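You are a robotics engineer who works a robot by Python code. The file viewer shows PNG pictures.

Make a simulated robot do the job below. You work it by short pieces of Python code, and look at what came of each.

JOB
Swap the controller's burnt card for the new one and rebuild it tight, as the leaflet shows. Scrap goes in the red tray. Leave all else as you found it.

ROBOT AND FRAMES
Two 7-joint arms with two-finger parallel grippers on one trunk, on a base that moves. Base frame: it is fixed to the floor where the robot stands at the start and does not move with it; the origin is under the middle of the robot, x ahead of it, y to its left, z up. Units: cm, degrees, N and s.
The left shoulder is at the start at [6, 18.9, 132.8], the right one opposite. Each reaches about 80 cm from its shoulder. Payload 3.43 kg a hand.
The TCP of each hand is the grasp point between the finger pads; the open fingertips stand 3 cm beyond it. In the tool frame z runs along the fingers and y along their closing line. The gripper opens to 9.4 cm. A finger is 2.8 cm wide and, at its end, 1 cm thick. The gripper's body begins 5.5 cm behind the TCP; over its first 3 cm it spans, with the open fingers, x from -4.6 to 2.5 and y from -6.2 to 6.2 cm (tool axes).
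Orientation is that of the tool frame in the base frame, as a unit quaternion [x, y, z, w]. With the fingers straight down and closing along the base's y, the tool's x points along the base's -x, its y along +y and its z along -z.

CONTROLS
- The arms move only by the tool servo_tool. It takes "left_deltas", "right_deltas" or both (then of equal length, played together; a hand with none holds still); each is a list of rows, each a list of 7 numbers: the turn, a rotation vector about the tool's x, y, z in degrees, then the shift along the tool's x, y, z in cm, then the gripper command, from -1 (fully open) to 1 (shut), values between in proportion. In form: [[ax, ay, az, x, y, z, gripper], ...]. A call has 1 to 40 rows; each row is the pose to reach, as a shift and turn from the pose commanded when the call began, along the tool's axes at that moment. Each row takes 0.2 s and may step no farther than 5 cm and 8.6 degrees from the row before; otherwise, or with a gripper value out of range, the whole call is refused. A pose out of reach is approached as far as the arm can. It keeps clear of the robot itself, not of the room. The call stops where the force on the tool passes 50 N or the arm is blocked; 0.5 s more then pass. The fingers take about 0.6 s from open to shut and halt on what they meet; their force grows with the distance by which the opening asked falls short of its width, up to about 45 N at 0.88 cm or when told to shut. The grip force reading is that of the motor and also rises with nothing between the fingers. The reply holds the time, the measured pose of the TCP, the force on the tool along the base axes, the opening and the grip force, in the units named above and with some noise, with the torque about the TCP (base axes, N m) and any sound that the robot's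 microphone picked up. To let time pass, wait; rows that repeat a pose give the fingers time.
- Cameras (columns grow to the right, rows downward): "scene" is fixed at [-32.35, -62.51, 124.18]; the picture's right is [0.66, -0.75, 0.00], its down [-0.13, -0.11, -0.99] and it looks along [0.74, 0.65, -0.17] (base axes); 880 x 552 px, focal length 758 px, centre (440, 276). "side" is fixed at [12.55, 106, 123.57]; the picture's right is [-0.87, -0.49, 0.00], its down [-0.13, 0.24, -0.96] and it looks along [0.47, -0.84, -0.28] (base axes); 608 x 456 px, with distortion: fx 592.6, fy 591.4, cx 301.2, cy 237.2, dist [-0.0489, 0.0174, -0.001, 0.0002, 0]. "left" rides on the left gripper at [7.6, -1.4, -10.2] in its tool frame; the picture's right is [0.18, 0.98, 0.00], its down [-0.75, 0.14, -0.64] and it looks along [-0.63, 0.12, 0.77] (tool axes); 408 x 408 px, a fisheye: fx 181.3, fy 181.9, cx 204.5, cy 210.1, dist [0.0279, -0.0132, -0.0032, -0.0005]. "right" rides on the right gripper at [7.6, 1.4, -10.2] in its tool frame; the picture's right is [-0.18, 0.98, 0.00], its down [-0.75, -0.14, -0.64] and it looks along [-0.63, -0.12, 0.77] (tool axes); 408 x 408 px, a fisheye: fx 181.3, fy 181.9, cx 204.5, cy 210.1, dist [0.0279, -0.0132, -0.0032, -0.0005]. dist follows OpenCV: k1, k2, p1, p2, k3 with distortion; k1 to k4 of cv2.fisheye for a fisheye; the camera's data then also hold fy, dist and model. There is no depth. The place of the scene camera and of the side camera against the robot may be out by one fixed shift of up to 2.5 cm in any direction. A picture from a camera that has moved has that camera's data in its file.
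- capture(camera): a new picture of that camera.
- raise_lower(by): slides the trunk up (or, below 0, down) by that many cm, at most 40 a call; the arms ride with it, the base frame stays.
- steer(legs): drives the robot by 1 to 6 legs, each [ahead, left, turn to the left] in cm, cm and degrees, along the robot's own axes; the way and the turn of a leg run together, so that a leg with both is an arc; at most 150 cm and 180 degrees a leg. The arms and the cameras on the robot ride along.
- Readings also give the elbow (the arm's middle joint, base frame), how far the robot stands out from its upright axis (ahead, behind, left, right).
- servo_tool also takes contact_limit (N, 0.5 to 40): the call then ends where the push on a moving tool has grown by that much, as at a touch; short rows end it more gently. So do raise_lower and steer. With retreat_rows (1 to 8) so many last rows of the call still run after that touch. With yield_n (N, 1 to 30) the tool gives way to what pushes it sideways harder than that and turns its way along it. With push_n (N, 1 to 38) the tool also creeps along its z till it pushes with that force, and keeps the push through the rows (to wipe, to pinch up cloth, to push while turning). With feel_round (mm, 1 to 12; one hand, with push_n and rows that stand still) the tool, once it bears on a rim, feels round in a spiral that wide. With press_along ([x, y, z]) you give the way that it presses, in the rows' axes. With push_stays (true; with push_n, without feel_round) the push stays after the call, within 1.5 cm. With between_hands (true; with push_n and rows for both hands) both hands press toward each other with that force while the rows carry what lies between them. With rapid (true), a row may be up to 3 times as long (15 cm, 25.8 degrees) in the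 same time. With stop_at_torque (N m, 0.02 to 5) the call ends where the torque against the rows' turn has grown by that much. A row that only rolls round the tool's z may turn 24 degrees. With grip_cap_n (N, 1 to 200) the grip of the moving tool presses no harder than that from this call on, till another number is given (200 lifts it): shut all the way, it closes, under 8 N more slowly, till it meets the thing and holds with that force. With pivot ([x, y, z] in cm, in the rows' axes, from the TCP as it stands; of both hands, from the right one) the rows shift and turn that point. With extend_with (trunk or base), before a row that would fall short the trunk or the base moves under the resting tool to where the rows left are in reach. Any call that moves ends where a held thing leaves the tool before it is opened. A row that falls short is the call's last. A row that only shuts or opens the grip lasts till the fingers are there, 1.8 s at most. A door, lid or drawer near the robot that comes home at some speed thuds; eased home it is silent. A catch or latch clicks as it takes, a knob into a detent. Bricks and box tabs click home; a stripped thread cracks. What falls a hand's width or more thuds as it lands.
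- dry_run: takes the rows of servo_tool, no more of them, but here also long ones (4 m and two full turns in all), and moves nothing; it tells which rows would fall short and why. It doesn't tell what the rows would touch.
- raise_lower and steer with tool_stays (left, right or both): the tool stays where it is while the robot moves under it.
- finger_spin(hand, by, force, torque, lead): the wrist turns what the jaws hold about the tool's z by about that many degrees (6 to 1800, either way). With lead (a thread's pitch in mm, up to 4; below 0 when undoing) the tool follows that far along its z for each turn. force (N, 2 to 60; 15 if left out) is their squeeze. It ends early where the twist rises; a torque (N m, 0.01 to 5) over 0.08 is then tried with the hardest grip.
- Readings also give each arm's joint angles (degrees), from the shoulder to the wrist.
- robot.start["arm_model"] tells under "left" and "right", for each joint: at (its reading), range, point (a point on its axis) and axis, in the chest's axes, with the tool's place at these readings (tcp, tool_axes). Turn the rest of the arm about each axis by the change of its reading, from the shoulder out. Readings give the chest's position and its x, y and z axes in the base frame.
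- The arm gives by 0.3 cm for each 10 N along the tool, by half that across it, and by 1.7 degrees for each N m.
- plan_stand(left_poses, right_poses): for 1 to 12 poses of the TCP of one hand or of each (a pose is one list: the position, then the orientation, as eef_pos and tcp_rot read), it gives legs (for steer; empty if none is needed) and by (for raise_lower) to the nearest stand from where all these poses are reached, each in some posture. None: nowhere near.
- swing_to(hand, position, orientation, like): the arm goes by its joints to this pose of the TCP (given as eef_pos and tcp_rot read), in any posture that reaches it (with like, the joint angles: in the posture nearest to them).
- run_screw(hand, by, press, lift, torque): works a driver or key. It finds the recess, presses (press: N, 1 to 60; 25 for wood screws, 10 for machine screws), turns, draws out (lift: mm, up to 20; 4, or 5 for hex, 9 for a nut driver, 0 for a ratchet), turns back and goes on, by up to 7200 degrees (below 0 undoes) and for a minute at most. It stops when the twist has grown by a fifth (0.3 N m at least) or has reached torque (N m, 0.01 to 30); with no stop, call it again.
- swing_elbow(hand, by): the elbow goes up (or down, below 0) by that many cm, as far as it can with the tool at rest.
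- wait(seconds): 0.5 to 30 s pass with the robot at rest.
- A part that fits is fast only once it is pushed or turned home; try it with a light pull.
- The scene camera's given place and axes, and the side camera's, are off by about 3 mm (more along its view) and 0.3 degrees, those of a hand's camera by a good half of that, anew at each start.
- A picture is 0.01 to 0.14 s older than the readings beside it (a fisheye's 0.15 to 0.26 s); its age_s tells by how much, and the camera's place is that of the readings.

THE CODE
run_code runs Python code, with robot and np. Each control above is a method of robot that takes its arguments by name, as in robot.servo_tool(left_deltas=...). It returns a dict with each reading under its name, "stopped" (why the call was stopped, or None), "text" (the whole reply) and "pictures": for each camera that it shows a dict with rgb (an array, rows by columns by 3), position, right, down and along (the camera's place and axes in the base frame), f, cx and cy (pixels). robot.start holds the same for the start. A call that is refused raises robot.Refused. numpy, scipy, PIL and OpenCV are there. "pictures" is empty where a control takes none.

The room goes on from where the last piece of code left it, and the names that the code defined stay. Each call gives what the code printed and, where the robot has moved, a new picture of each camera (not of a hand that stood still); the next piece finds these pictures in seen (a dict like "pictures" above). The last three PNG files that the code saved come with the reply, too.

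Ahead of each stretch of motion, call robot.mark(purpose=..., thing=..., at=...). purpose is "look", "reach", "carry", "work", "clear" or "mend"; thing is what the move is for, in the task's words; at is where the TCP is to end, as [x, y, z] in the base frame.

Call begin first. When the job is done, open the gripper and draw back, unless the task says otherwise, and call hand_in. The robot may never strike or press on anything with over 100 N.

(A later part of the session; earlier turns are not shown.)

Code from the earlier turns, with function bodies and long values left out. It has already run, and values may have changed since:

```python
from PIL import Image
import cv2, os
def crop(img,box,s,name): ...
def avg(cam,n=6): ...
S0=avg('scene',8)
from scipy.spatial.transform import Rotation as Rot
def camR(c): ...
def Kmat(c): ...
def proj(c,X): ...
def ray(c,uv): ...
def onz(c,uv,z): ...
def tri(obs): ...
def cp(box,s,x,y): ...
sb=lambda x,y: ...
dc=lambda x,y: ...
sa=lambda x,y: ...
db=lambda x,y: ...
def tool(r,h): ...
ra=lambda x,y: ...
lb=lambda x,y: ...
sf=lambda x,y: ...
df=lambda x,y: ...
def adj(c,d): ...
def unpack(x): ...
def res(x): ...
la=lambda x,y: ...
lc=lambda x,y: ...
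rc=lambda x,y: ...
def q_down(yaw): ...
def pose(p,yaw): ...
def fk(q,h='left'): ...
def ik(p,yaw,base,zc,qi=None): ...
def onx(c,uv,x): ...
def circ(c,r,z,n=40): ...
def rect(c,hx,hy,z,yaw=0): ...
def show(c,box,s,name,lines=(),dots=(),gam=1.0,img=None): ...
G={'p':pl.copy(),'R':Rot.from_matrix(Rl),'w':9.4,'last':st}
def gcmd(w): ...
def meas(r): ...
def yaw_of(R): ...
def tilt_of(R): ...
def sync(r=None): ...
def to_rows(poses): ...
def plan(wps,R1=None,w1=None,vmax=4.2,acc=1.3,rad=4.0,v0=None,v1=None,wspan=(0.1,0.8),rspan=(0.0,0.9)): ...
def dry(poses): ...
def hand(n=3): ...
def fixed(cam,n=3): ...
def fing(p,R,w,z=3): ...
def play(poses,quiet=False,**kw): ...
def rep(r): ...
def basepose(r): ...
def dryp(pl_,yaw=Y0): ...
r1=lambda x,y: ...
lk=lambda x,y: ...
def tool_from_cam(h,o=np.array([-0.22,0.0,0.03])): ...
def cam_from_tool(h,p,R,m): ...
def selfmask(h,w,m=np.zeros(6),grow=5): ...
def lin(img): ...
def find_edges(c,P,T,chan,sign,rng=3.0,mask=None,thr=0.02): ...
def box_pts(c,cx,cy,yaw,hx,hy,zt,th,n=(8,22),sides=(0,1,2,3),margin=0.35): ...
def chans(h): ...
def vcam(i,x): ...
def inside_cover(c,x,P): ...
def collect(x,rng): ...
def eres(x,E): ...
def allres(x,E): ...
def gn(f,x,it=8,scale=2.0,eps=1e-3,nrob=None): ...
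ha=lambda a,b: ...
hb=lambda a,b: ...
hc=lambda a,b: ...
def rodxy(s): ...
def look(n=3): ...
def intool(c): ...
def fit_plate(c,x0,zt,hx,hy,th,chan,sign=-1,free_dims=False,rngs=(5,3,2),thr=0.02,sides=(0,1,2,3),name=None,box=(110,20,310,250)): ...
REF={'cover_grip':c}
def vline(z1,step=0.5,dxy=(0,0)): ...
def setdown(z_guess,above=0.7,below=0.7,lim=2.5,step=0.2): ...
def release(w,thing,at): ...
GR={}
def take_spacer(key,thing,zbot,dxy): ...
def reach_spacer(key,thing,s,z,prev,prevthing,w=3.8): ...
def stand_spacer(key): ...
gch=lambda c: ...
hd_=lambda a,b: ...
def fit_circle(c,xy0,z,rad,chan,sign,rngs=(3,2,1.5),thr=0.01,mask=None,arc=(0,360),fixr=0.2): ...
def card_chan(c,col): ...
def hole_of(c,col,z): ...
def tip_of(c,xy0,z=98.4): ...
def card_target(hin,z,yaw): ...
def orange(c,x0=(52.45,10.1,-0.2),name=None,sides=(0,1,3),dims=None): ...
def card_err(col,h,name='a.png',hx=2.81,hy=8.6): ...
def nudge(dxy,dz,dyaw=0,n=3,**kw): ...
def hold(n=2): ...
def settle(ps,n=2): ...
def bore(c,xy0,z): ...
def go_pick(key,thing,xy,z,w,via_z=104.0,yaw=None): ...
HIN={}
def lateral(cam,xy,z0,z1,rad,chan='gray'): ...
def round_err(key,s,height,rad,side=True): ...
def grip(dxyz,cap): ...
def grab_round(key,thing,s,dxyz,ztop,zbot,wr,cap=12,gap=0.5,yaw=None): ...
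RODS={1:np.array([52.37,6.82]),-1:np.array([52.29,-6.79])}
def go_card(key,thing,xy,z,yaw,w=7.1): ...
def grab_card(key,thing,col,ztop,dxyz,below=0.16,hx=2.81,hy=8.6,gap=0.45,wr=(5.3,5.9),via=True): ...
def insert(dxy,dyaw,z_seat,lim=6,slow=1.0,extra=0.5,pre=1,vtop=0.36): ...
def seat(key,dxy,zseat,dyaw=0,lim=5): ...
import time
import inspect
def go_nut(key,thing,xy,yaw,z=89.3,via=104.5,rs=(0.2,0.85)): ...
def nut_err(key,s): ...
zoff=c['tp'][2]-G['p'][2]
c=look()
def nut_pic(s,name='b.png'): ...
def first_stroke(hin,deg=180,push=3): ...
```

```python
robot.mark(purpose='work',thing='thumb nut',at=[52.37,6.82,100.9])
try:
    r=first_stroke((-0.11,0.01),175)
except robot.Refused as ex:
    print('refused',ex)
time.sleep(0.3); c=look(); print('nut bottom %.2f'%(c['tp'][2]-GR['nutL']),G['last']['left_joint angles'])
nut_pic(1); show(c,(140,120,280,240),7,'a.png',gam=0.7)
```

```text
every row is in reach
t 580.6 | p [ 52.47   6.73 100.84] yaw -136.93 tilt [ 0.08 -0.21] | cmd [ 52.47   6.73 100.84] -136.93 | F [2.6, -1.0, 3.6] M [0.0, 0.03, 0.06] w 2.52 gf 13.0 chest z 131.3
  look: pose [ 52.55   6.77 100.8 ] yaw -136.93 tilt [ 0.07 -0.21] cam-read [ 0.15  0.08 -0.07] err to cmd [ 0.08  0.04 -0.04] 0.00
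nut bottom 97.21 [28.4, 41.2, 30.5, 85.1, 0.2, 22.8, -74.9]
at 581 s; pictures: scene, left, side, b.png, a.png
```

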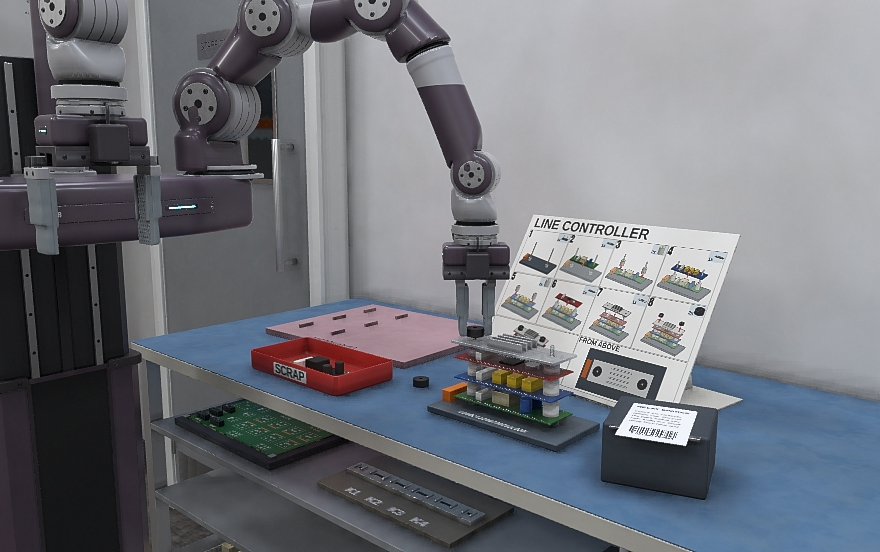

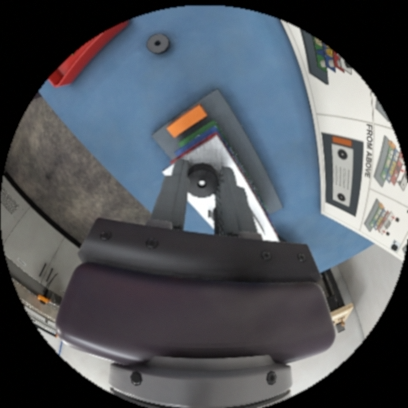

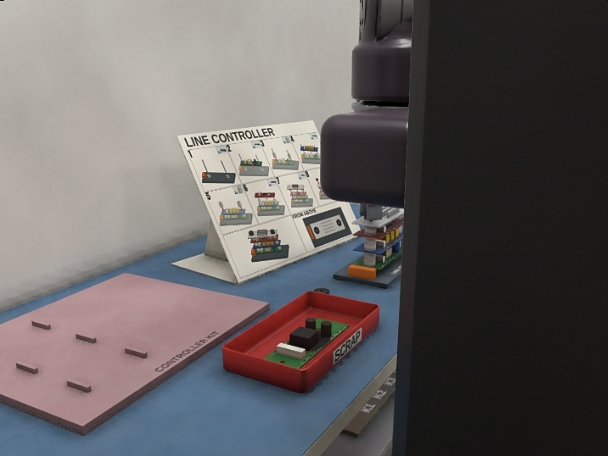

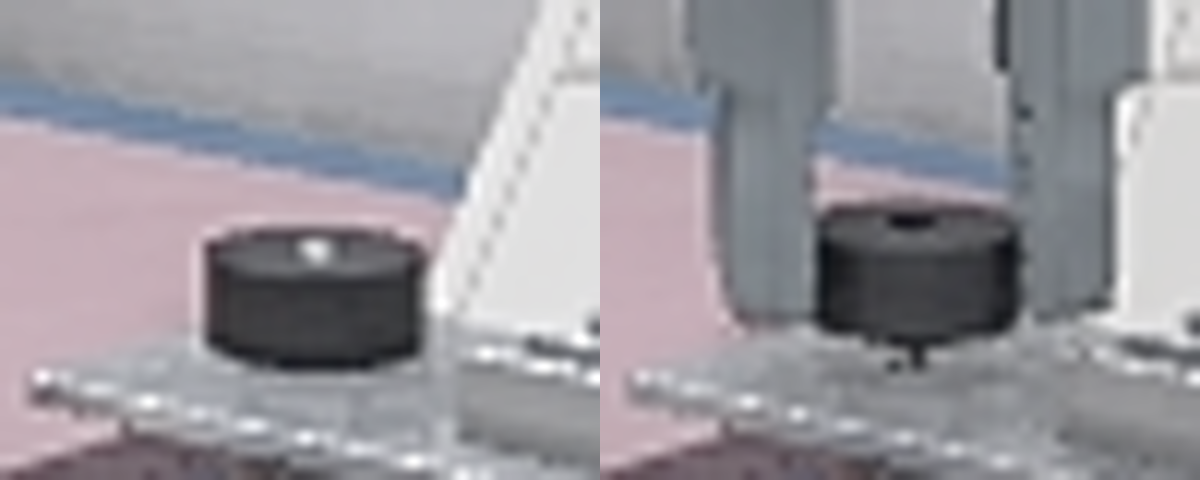

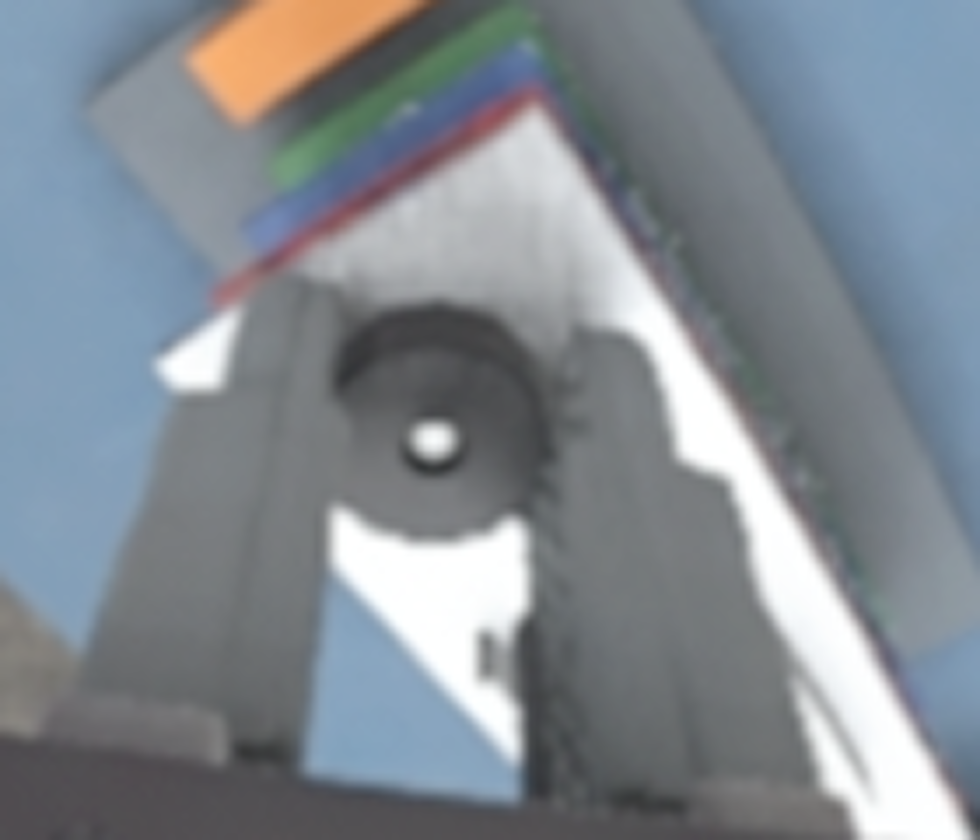

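```python
def rewind(dxy,deg=175,w=3.5):
    p0=G['p'].copy(); R0_=G['R']; p1=p0+[dxy[0],dxy[1],0]
    a=[6,18]+list(np.linspace(18,deg-18,8)[1:])+[deg-6,deg]
    ps=[(p0,R0_,w)]+[(p1,Rot.from_euler('z',ak,degrees=True)*R0_,w) for ak in a]
    return play(ps)
robot.mark(purpose='work',thing='thumb nut',at=[52.38,6.76,100.4])
r=rewind((-0.045,-0.07))
r=robot.finger_spin(hand='left',by=1800,force=15,torque=0.25,lead=1.0); sync(r); G['w']=r['left_grip_width']; rep(r); print(r['text'])
time.sleep(0.3); c=look(); nut_pic(1); show(c,(140,120,280,240),7,'a.png',gam=0.7)
```

```text
t 584.0 | p [ 52.3    6.74 100.85] yaw 38.28 tilt [0.1 0.4] | cmd [ 52.42   6.66 100.84] 38.07 | F [0.4, -0.7, -0.9] M [0.03, 0.01, 0.0] w 3.56 gf 0.1 chest z 131.3
t 643.0 | p [ 52.48   6.69 100.55] yaw 147.73 tilt [0.65 0.17] | cmd [ 52.48   6.69 100.55] 147.73 | F [0.0, 0.4, 0.5] M [0.0, -0.01, 0.03] w 4.06 gf 0.2 chest z 131.3
    ['fingers rolled: 1150.0', 'strokes: 7']
clock: 643.0
left_eef_pos: [52.48, 6.69, 100.55]
left_tcp_rot: [0.961, -0.278, 0.005, -0.003]
left_ft_force: [0.0, 0.4, 0.5]
left_mean force: [-0.22, 0.2, 0.16]
left_moment: [0.0, -0.01, 0.03]
left_grip_width: 4.06
left_finger_force: 0.2
left_joint angles: [27.9, 40.7, 33.3, 82.3, -1.8, 23.6, -147.9]
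left_elbow: [45.58, 19.47, 144.76]
right_eef_pos: [2.26, 16.37, 117.62]
right_tcp_rot: [0.711, 0.703, -0.001, -0.001]
right_ft_force: [-0.3, 0.4, -0.1]
right_mean force: [0.06, 0.22, 0.12]
right_moment: [-0.02, 0.01, 0.01]
right_grip_width: 9.4
right_finger_force: 0.0
right_joint angles: [-14.2, 11.7, 8.2, 132.5, 0.0, 27.6, 14.2]
right_elbow: [-1.53, 31.57, 160.67]
trunk travel left (down, up): [-88.6, 10.4]
robot x, y, heading: [14.88, 49.17, -90.5]
stands out: [47.5, 24.7, 48.0, 26.7]
chest position: [14.66, 48.83, 131.3]
chest axes: [[-0.0099, -0.9999, -0.0014], [1.0, -0.0099, -0.0008], [0.0008, -0.0015, 1.0]]
fingers rolled: 1150.0
strokes: 7
  look: pose [ 52.51   6.69 100.53] yaw 147.72 tilt [0.65 0.22] cam-read [ 0.05 -0.   -0.05] err to cmd [ 0.03 -0.   -0.02] -0.01
at 643 s; pictures: scene, left, side, b.png, a.png
```

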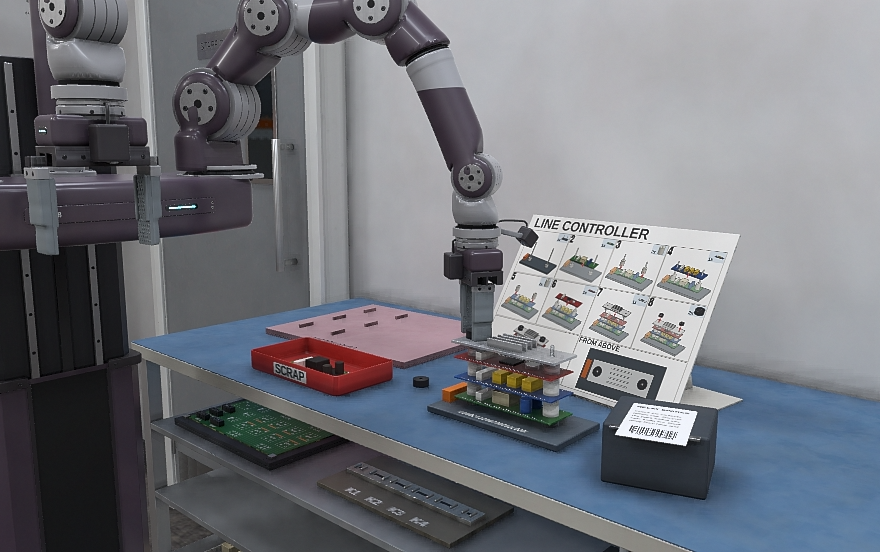

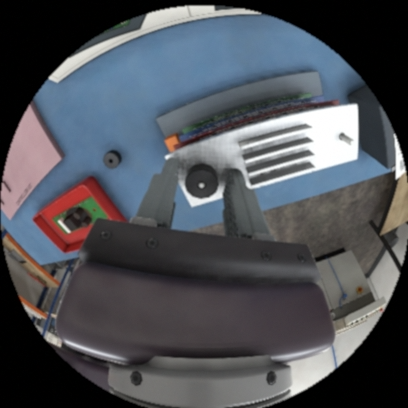

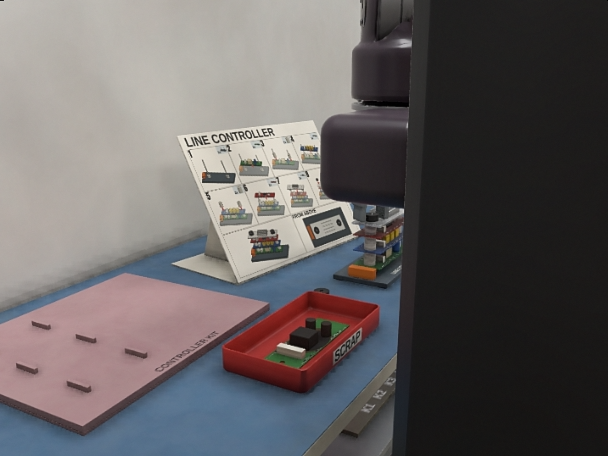

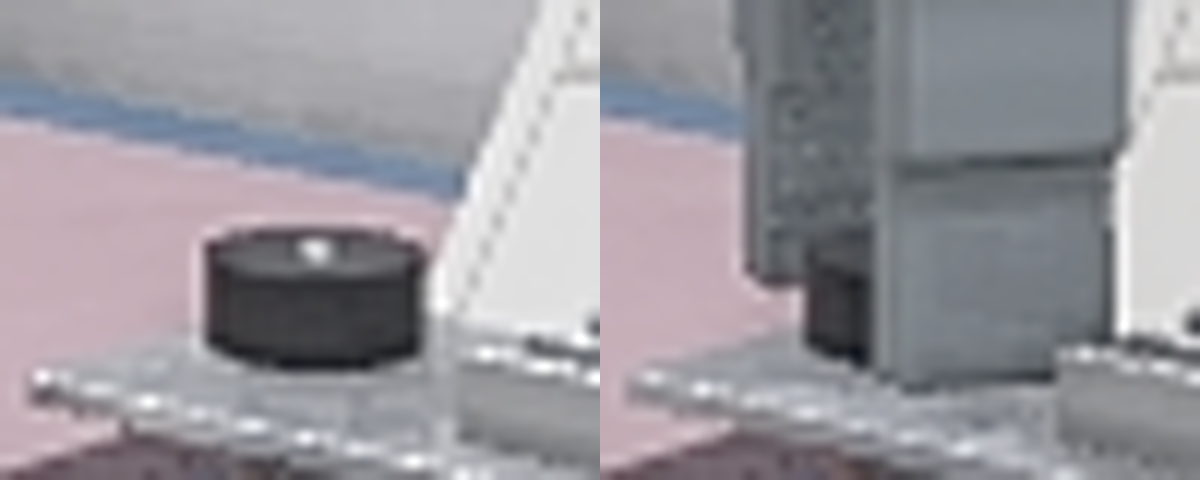

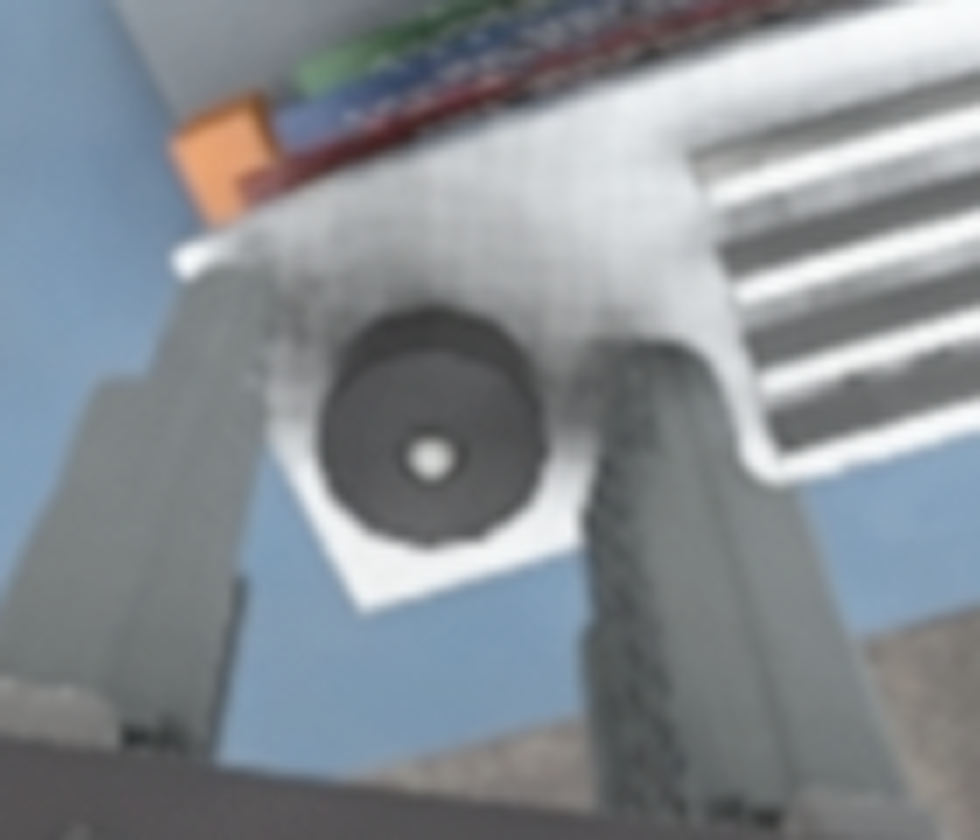

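```python
robot.mark(purpose='work',thing='thumb nut',at=[52.4,6.75,100.4])
r=robot.finger_spin(hand='left',by=720,force=15,torque=0.25,lead=1.0); sync(r); G['w']=r['left_grip_width']; rep(r); print(r['stopped'],r['left_joint angles'])
time.sleep(0.3); c=look(); nut_pic(1); show(c,(140,120,280,240),7,'a.png',gam=0.7)
```

```text
t 666.0 | p [ 52.31   6.66 100.51] yaw -158.69 tilt [0.48 0.56] | cmd [ 52.31   6.66 100.51] -158.69 | F [-0.4, -0.5, 0.2] M [0.03, 0.01, -0.03] w 3.93 gf 0.0 chest z 131.3
    ['fingers rolled: 148.0', 'strokes: 3', 'stopped: the twist at the wrist rose to the torque asked for']
the twist at the wrist rose to the torque asked for [27.8, 40.5, 34.0, 81.5, -1.7, 24.1, -94.4]
  look: pose [ 52.36   6.66 100.43] yaw -158.71 tilt [0.53 0.5 ] cam-read [ 0.1   0.01 -0.16] err to cmd [ 0.05  0.   -0.08] -0.02
at 666 s; pictures: scene, left, side, b.png, a.png
```

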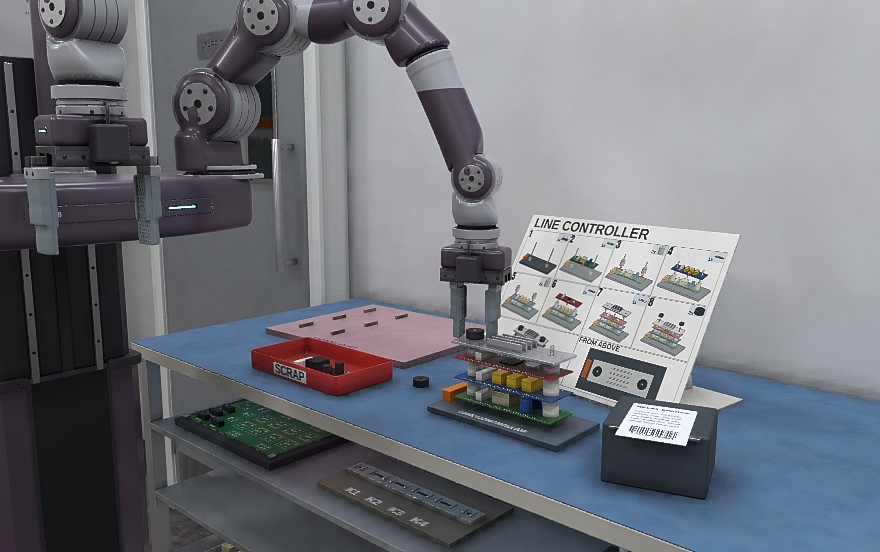

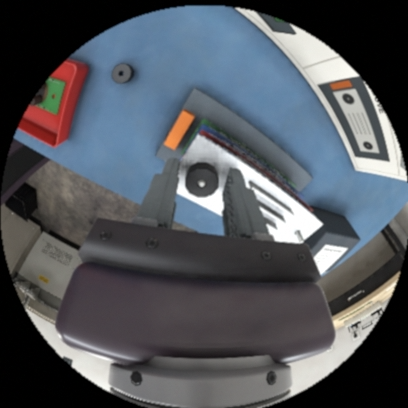

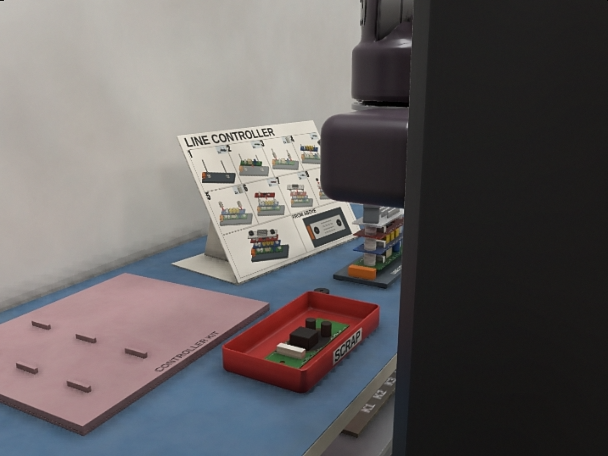

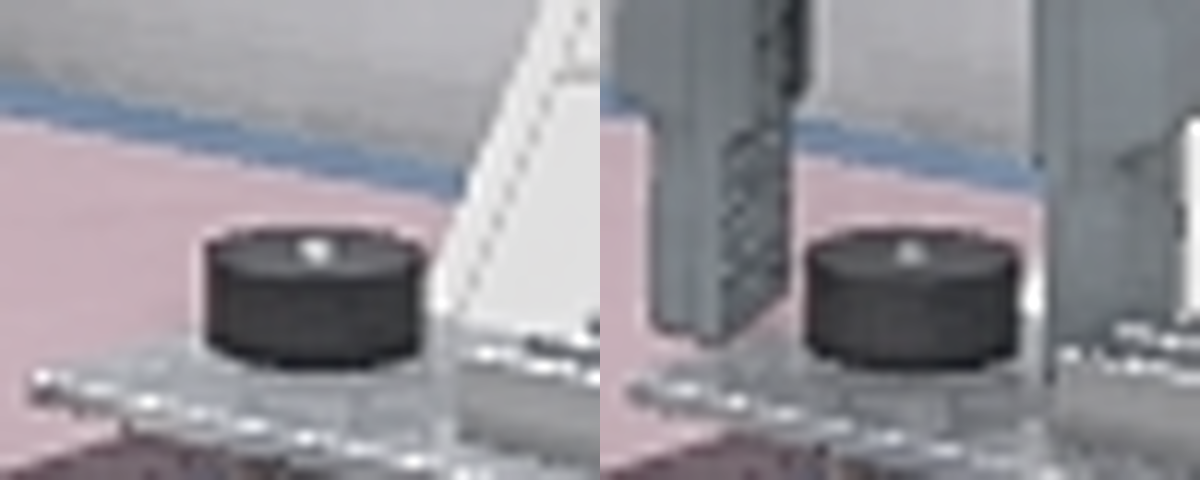

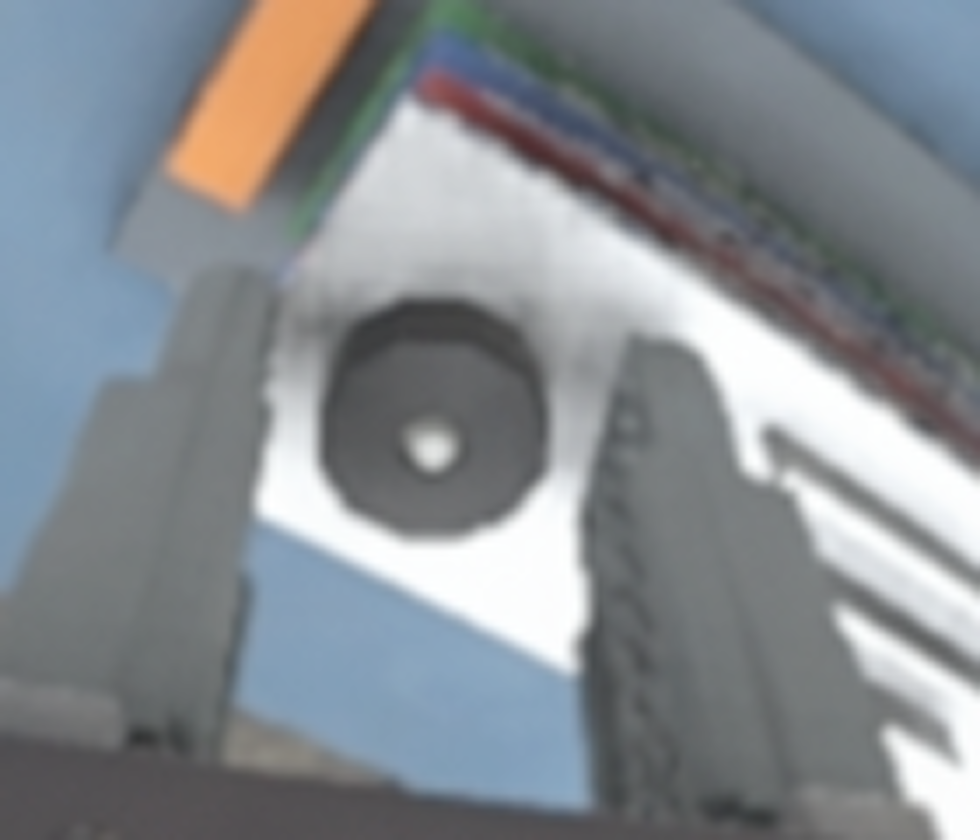

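```python
print('nutR from here',bore(c,(55.55,20.7),87.2))
s2=fixed('scene',5); print(lateral(s2,(55.55,20.7),86.35,87.0,1.38)); print('right rod',lateral(s2,RODS[-1],97.3,98.1,0.26))
G['p']=c['tp'].copy()
c=go_nut('nutR','second thumb nut',(55.55-0.07,20.7+0.02),-60,z=89.4,rs=(0.15,0.85))
b=bore(c,(55.55,20.7),87.2); print('bore',b,'in tool',c['tR'].inv().apply(np.r_[b[:2],87.2]-c['tp']))
show(c,(140,120,280,240),7,'a.png',[circ(b,b[2],87.2),circ(b,1.38,87.2)]+fing(c['tp'],c['tR'],c['w']),gam=0.7)
nut_pic(1)
```

```text
nutR from here [55.4  20.61  0.29]
(np.float64(0.0026151511367528135), np.float64(1.3251635973048241), array([ 0.68, -0.73]))
right rod (np.float64(-0.048025767910936976), np.float64(0.27881325205371527), array([ 0.54, -0.84]))
29
every row is in reach
t 671.9 | p [55.76 20.79 89.54] yaw -60.41 tilt [ 0.14 -0.21] | cmd [55.61 20.74 89.4 ] -60.00 | F [-0.4, -0.5, -1.2] M [-0.02, -0.03, 0.01] w 4.34 gf 0.1 chest z 131.07
  look: pose [55.75 20.73 89.48] yaw -60.46 tilt [ 0.16 -0.24] cam-read [-0.02 -0.11 -0.13] err to cmd [ 0.14 -0.01  0.08] -0.46
bore [55.6  20.66  0.31] in tool [ 0.02 -0.17  2.28]
at 672 s; pictures: scene, left, side, a.png, b.png
```

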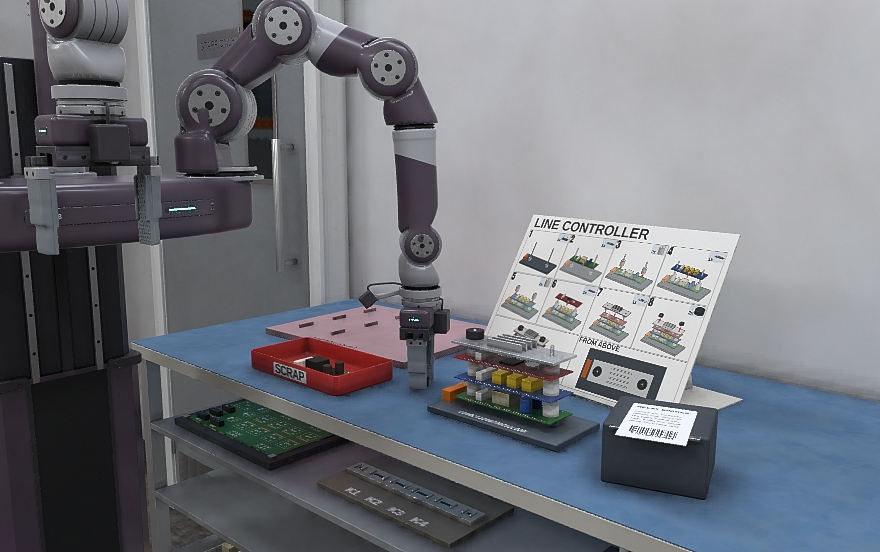

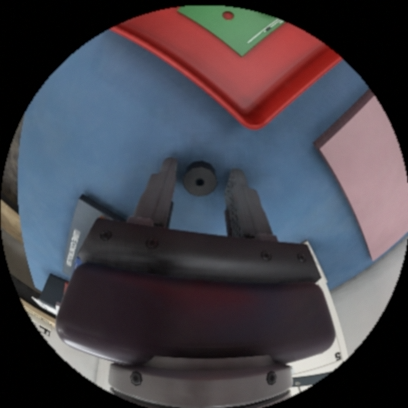

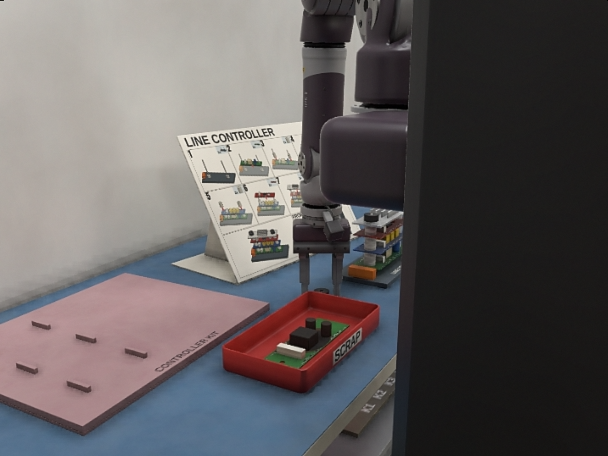

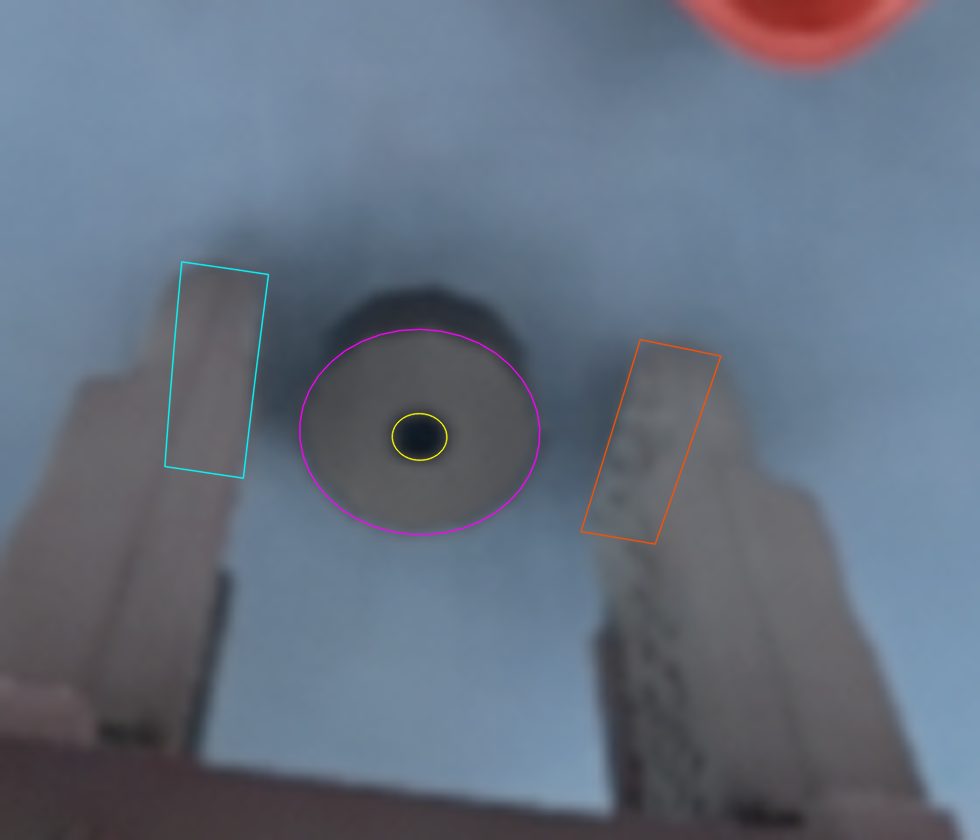

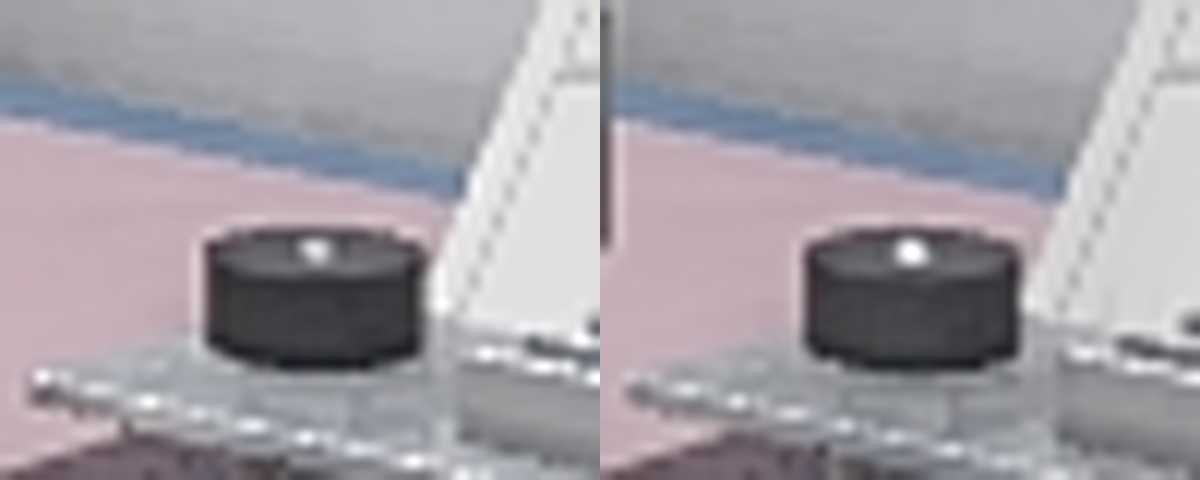

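```python
G['p']=c['tp']+[0.22,0.05,0.1]
r=grab_round('nutR','second thumb nut',-1,[-0.15,-0.06,-0.12],87.2,85.86,(2.45,2.95),cap=14,gap=0.35,yaw=33)
time.sleep(0.3)
e,c=nut_err('nutR',-1)
```

```text
t 673.1 | p [55.63 20.68 89.32] yaw -60.16 tilt [-0.11 -0.2 ] | cmd [55.82 20.72 89.46] -60.00 | F [0.3, -1.1, 0.5] M [0.02, -0.01, 0.02] w 2.85 gf 0.1 chest z 131.07
t 673.9 | p [55.62 20.68 89.29] yaw -60.00 tilt [ 0.18 -0.37] | cmd [55.82 20.72 89.46] -60.00 | F [0.2, -0.2, -0.6] M [0.01, -0.02, -0.01] w 2.72 gf 13.0 chest z 131.07
  look: pose [55.56 20.62 89.28] yaw -60.05 tilt [ 0.25 -0.36] cam-read [-0.11 -0.12 -0.02] err to cmd [-0.26 -0.1  -0.17] -0.05
  in tool [-0.01  0.01  2.08] h 3.42
t 680.4 | p [ 52.12  -6.77 102.34] yaw 32.63 tilt [ 0.1  -0.33] | cmd [ 52.49  -6.8  102.4 ] 33.00 | F [-0.4, 0.7, -0.3] M [0.02, 0.02, -0.03] w 2.72 gf 12.9 chest z 131.21
  look: pose [ 52.16  -6.74 102.33] yaw 32.62 tilt [ 0.09 -0.4 ] cam-read [ 0.08  0.06 -0.02] err to cmd [-0.33  0.06 -0.07] -0.38
  in tool [-0.    0.02  2.08] bottom at [52.16 -6.75 98.91] need (readings) [ 0.13 -0.04]
   scene part [-0.09  1.31] rod [-0.04  0.28] dir [ 0.54 -0.84] need 0.16 by readings 0.11
   side part [0.02 1.41] rod [-0.06  0.34] dir [-0.94 -0.33] need -0.19 by readings -0.11
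at 680 s; pictures: scene, left, side, b.png, c.png, a.png
```

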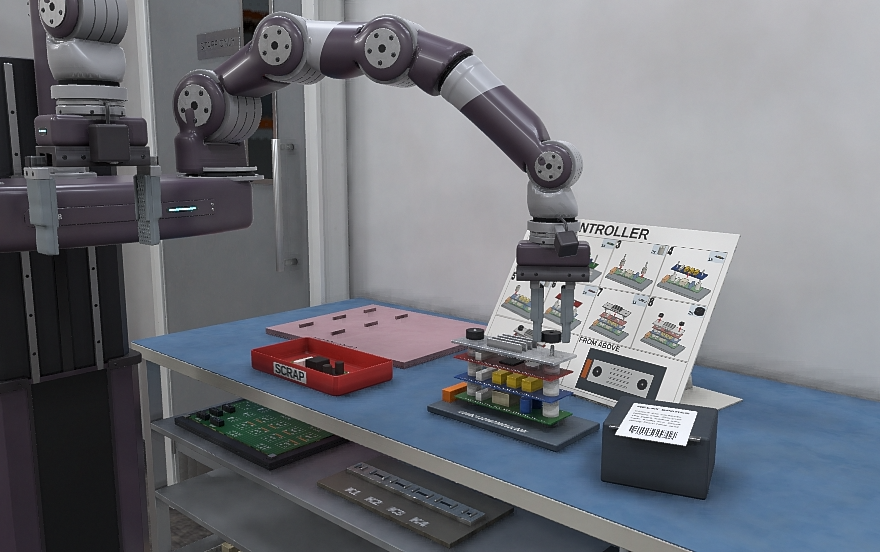

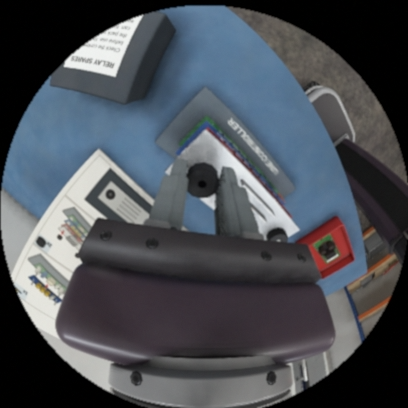

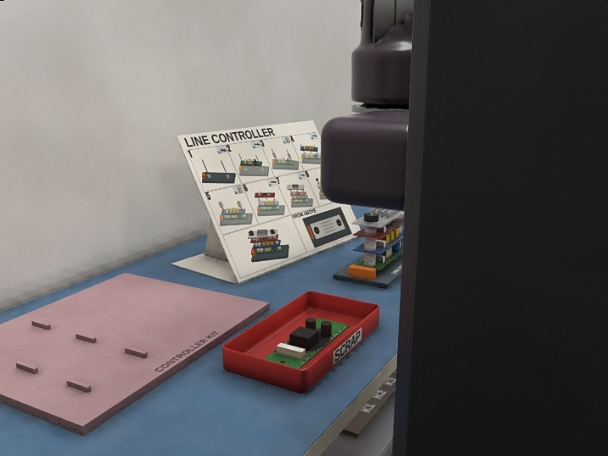

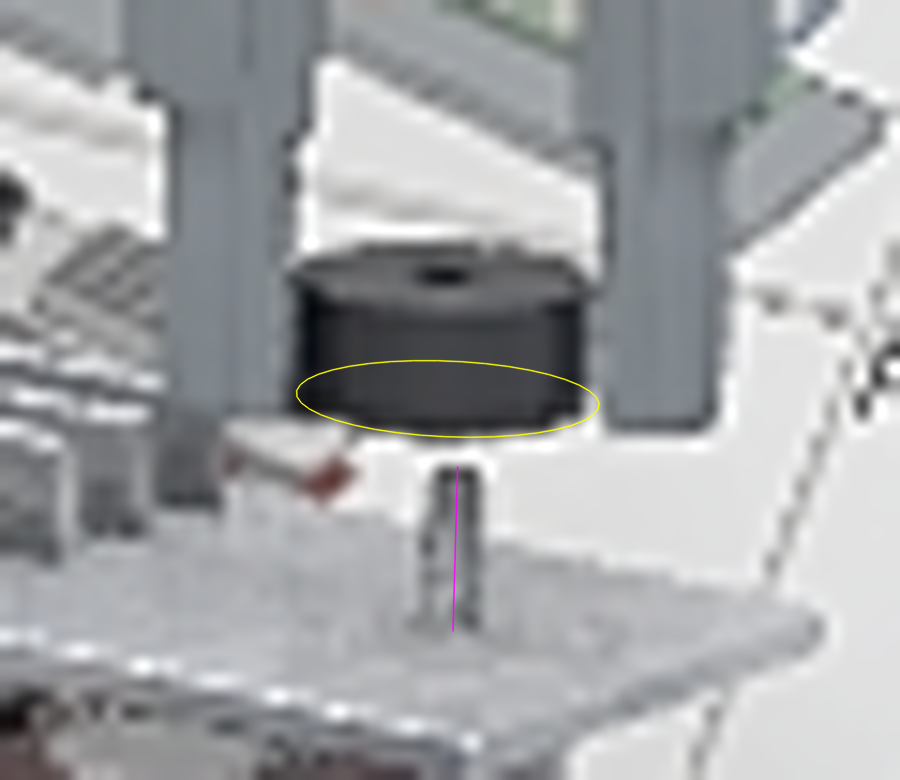

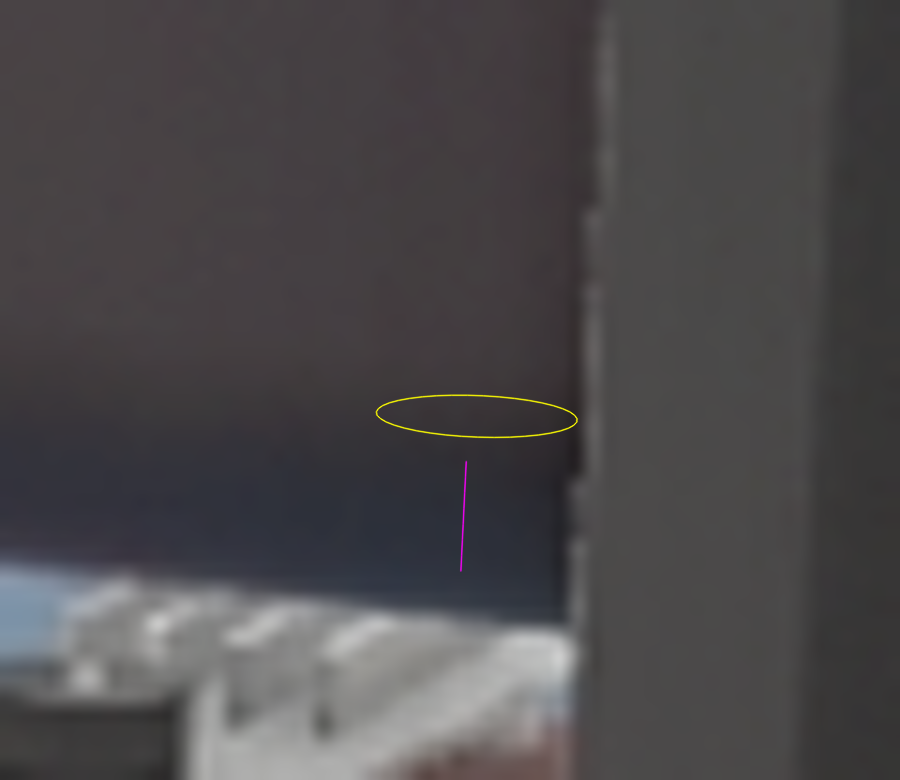

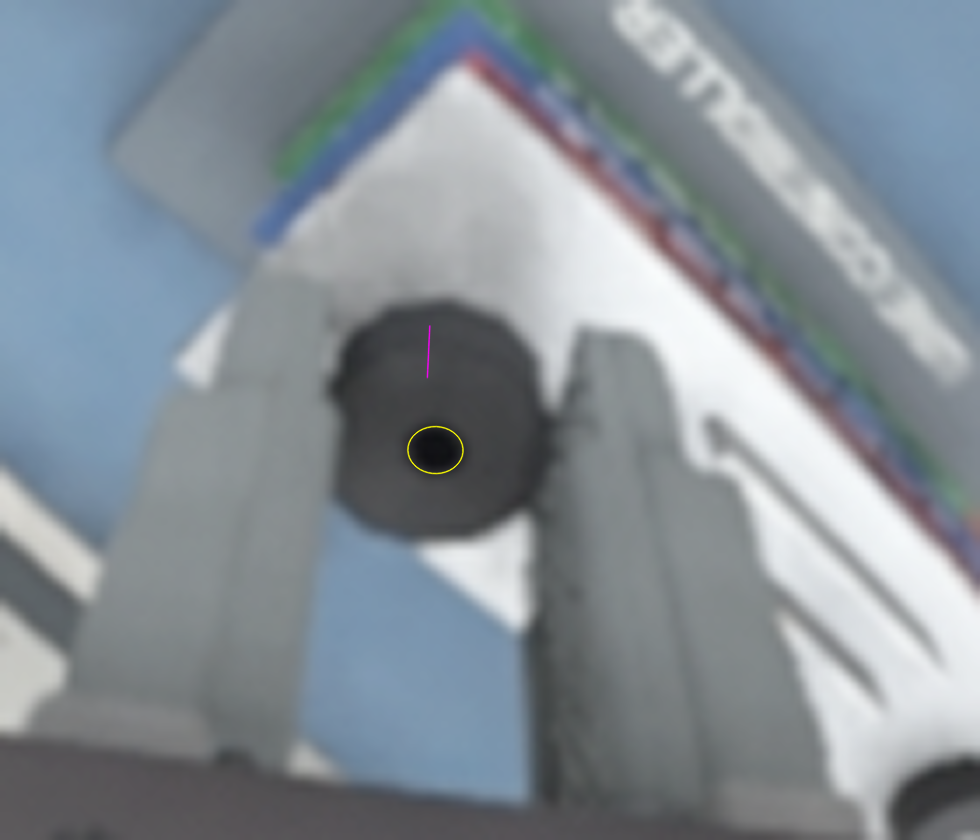

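```python
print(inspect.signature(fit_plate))
for k,s in (('nutL_hover',1),('nutR_hover',-1)):
    cc=REF[k]; xn=fit_plate(cc,[52.33,0.0,-0.3],96.92,2.86,9.01,0.16,card_chan(cc,'cover'),thr=0.02)
    a=np.radians(xn[2]); hole=np.array(xn[:2])+s*6.8*np.array([-np.sin(a),np.cos(a)])
    ax=cc['tp']+cc['tR'].apply([HIN[k[:4]][0],HIN[k[:4]][1],GR[k[:4]]])
    print(k,'cover hole',hole,'nut',ax[:2],'need',hole-ax[:2])
show(c,(130,100,320,260),5,'a.png',[rect(xn[:2],xn[3],xn[4],96.92,xn[2])])
```

```text
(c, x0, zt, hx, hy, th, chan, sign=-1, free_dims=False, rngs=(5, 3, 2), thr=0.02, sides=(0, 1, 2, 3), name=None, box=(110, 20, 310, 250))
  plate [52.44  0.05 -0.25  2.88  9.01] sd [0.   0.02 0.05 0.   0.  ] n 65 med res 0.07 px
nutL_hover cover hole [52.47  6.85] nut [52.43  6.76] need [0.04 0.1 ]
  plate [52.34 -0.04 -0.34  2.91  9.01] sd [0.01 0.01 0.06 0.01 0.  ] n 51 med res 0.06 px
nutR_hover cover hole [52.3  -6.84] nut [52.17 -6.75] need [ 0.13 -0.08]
at 680 s; pictures: a.png
```

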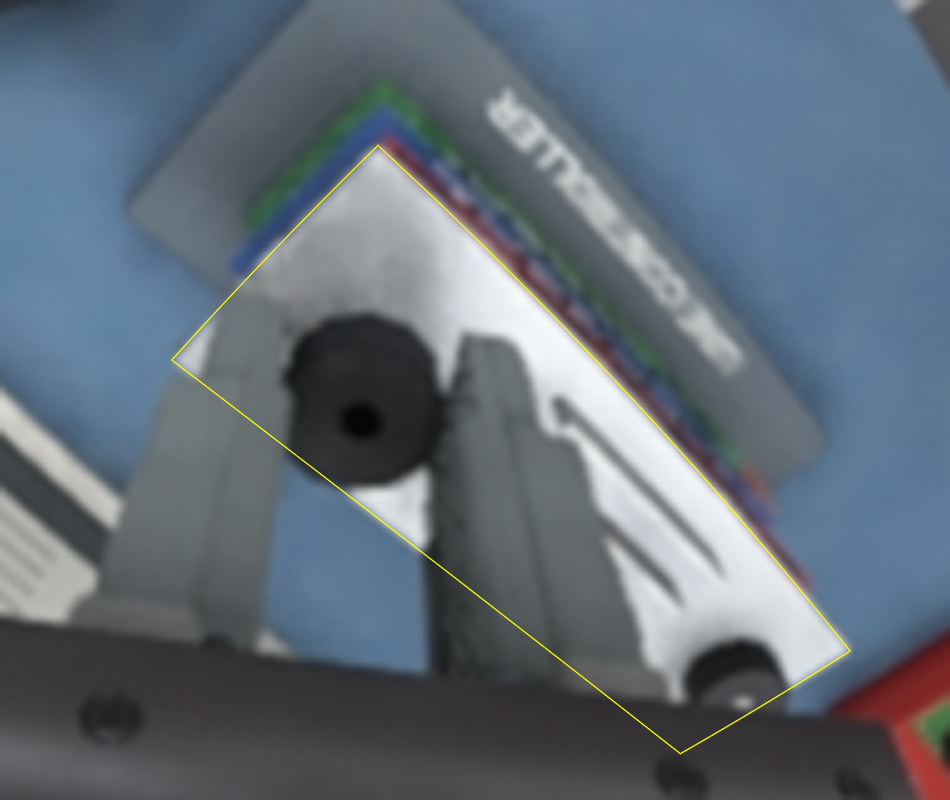

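```python
robot.mark(purpose='carry',thing='second thumb nut',at=[52.3,-6.85,100.8])
zoff=c['tp'][2]-G['p'][2]
r=insert((0.13,-0.11),0,97.35+GR['nutR']-zoff,lim=4,slow=1.0,extra=0.35,vtop=0.2)
time.sleep(0.3)
c=look(); print('nut bottom %.2f'%(c['tp'][2]-GR['nutR']),r['left_joint angles'])
nut_pic(-1); show(c,(140,120,280,240),7,'a.png',gam=0.7)
```

```text
t 683.3 | p [ 52.2   -6.87 100.76] yaw 32.63 tilt [ 0.1  -0.33] | cmd [ 52.62  -6.91 100.76] 33.00 | F [1.2, -1.0, -0.7] M [0.04, -0.02, -0.01] w 2.72 gf 12.8 chest z 131.2
    ["stopped in row 12 (left hand): the force on the tool changed by as much as was asked; the commanded pose now lies on the row's line, as far along as the tool got"]
  look: pose [ 52.26  -6.9  100.75] yaw 32.61 tilt [ 0.14 -0.33] cam-read [ 0.12 -0.05 -0.01] err to cmd [-0.36  0.02 -0.01] -0.39
nut bottom 97.33 [21.2, 62.2, 21.2, 48.5, 0.0, 47.6, 102.0]
at 683 s; pictures: scene, left, side, b.png, a.png
```

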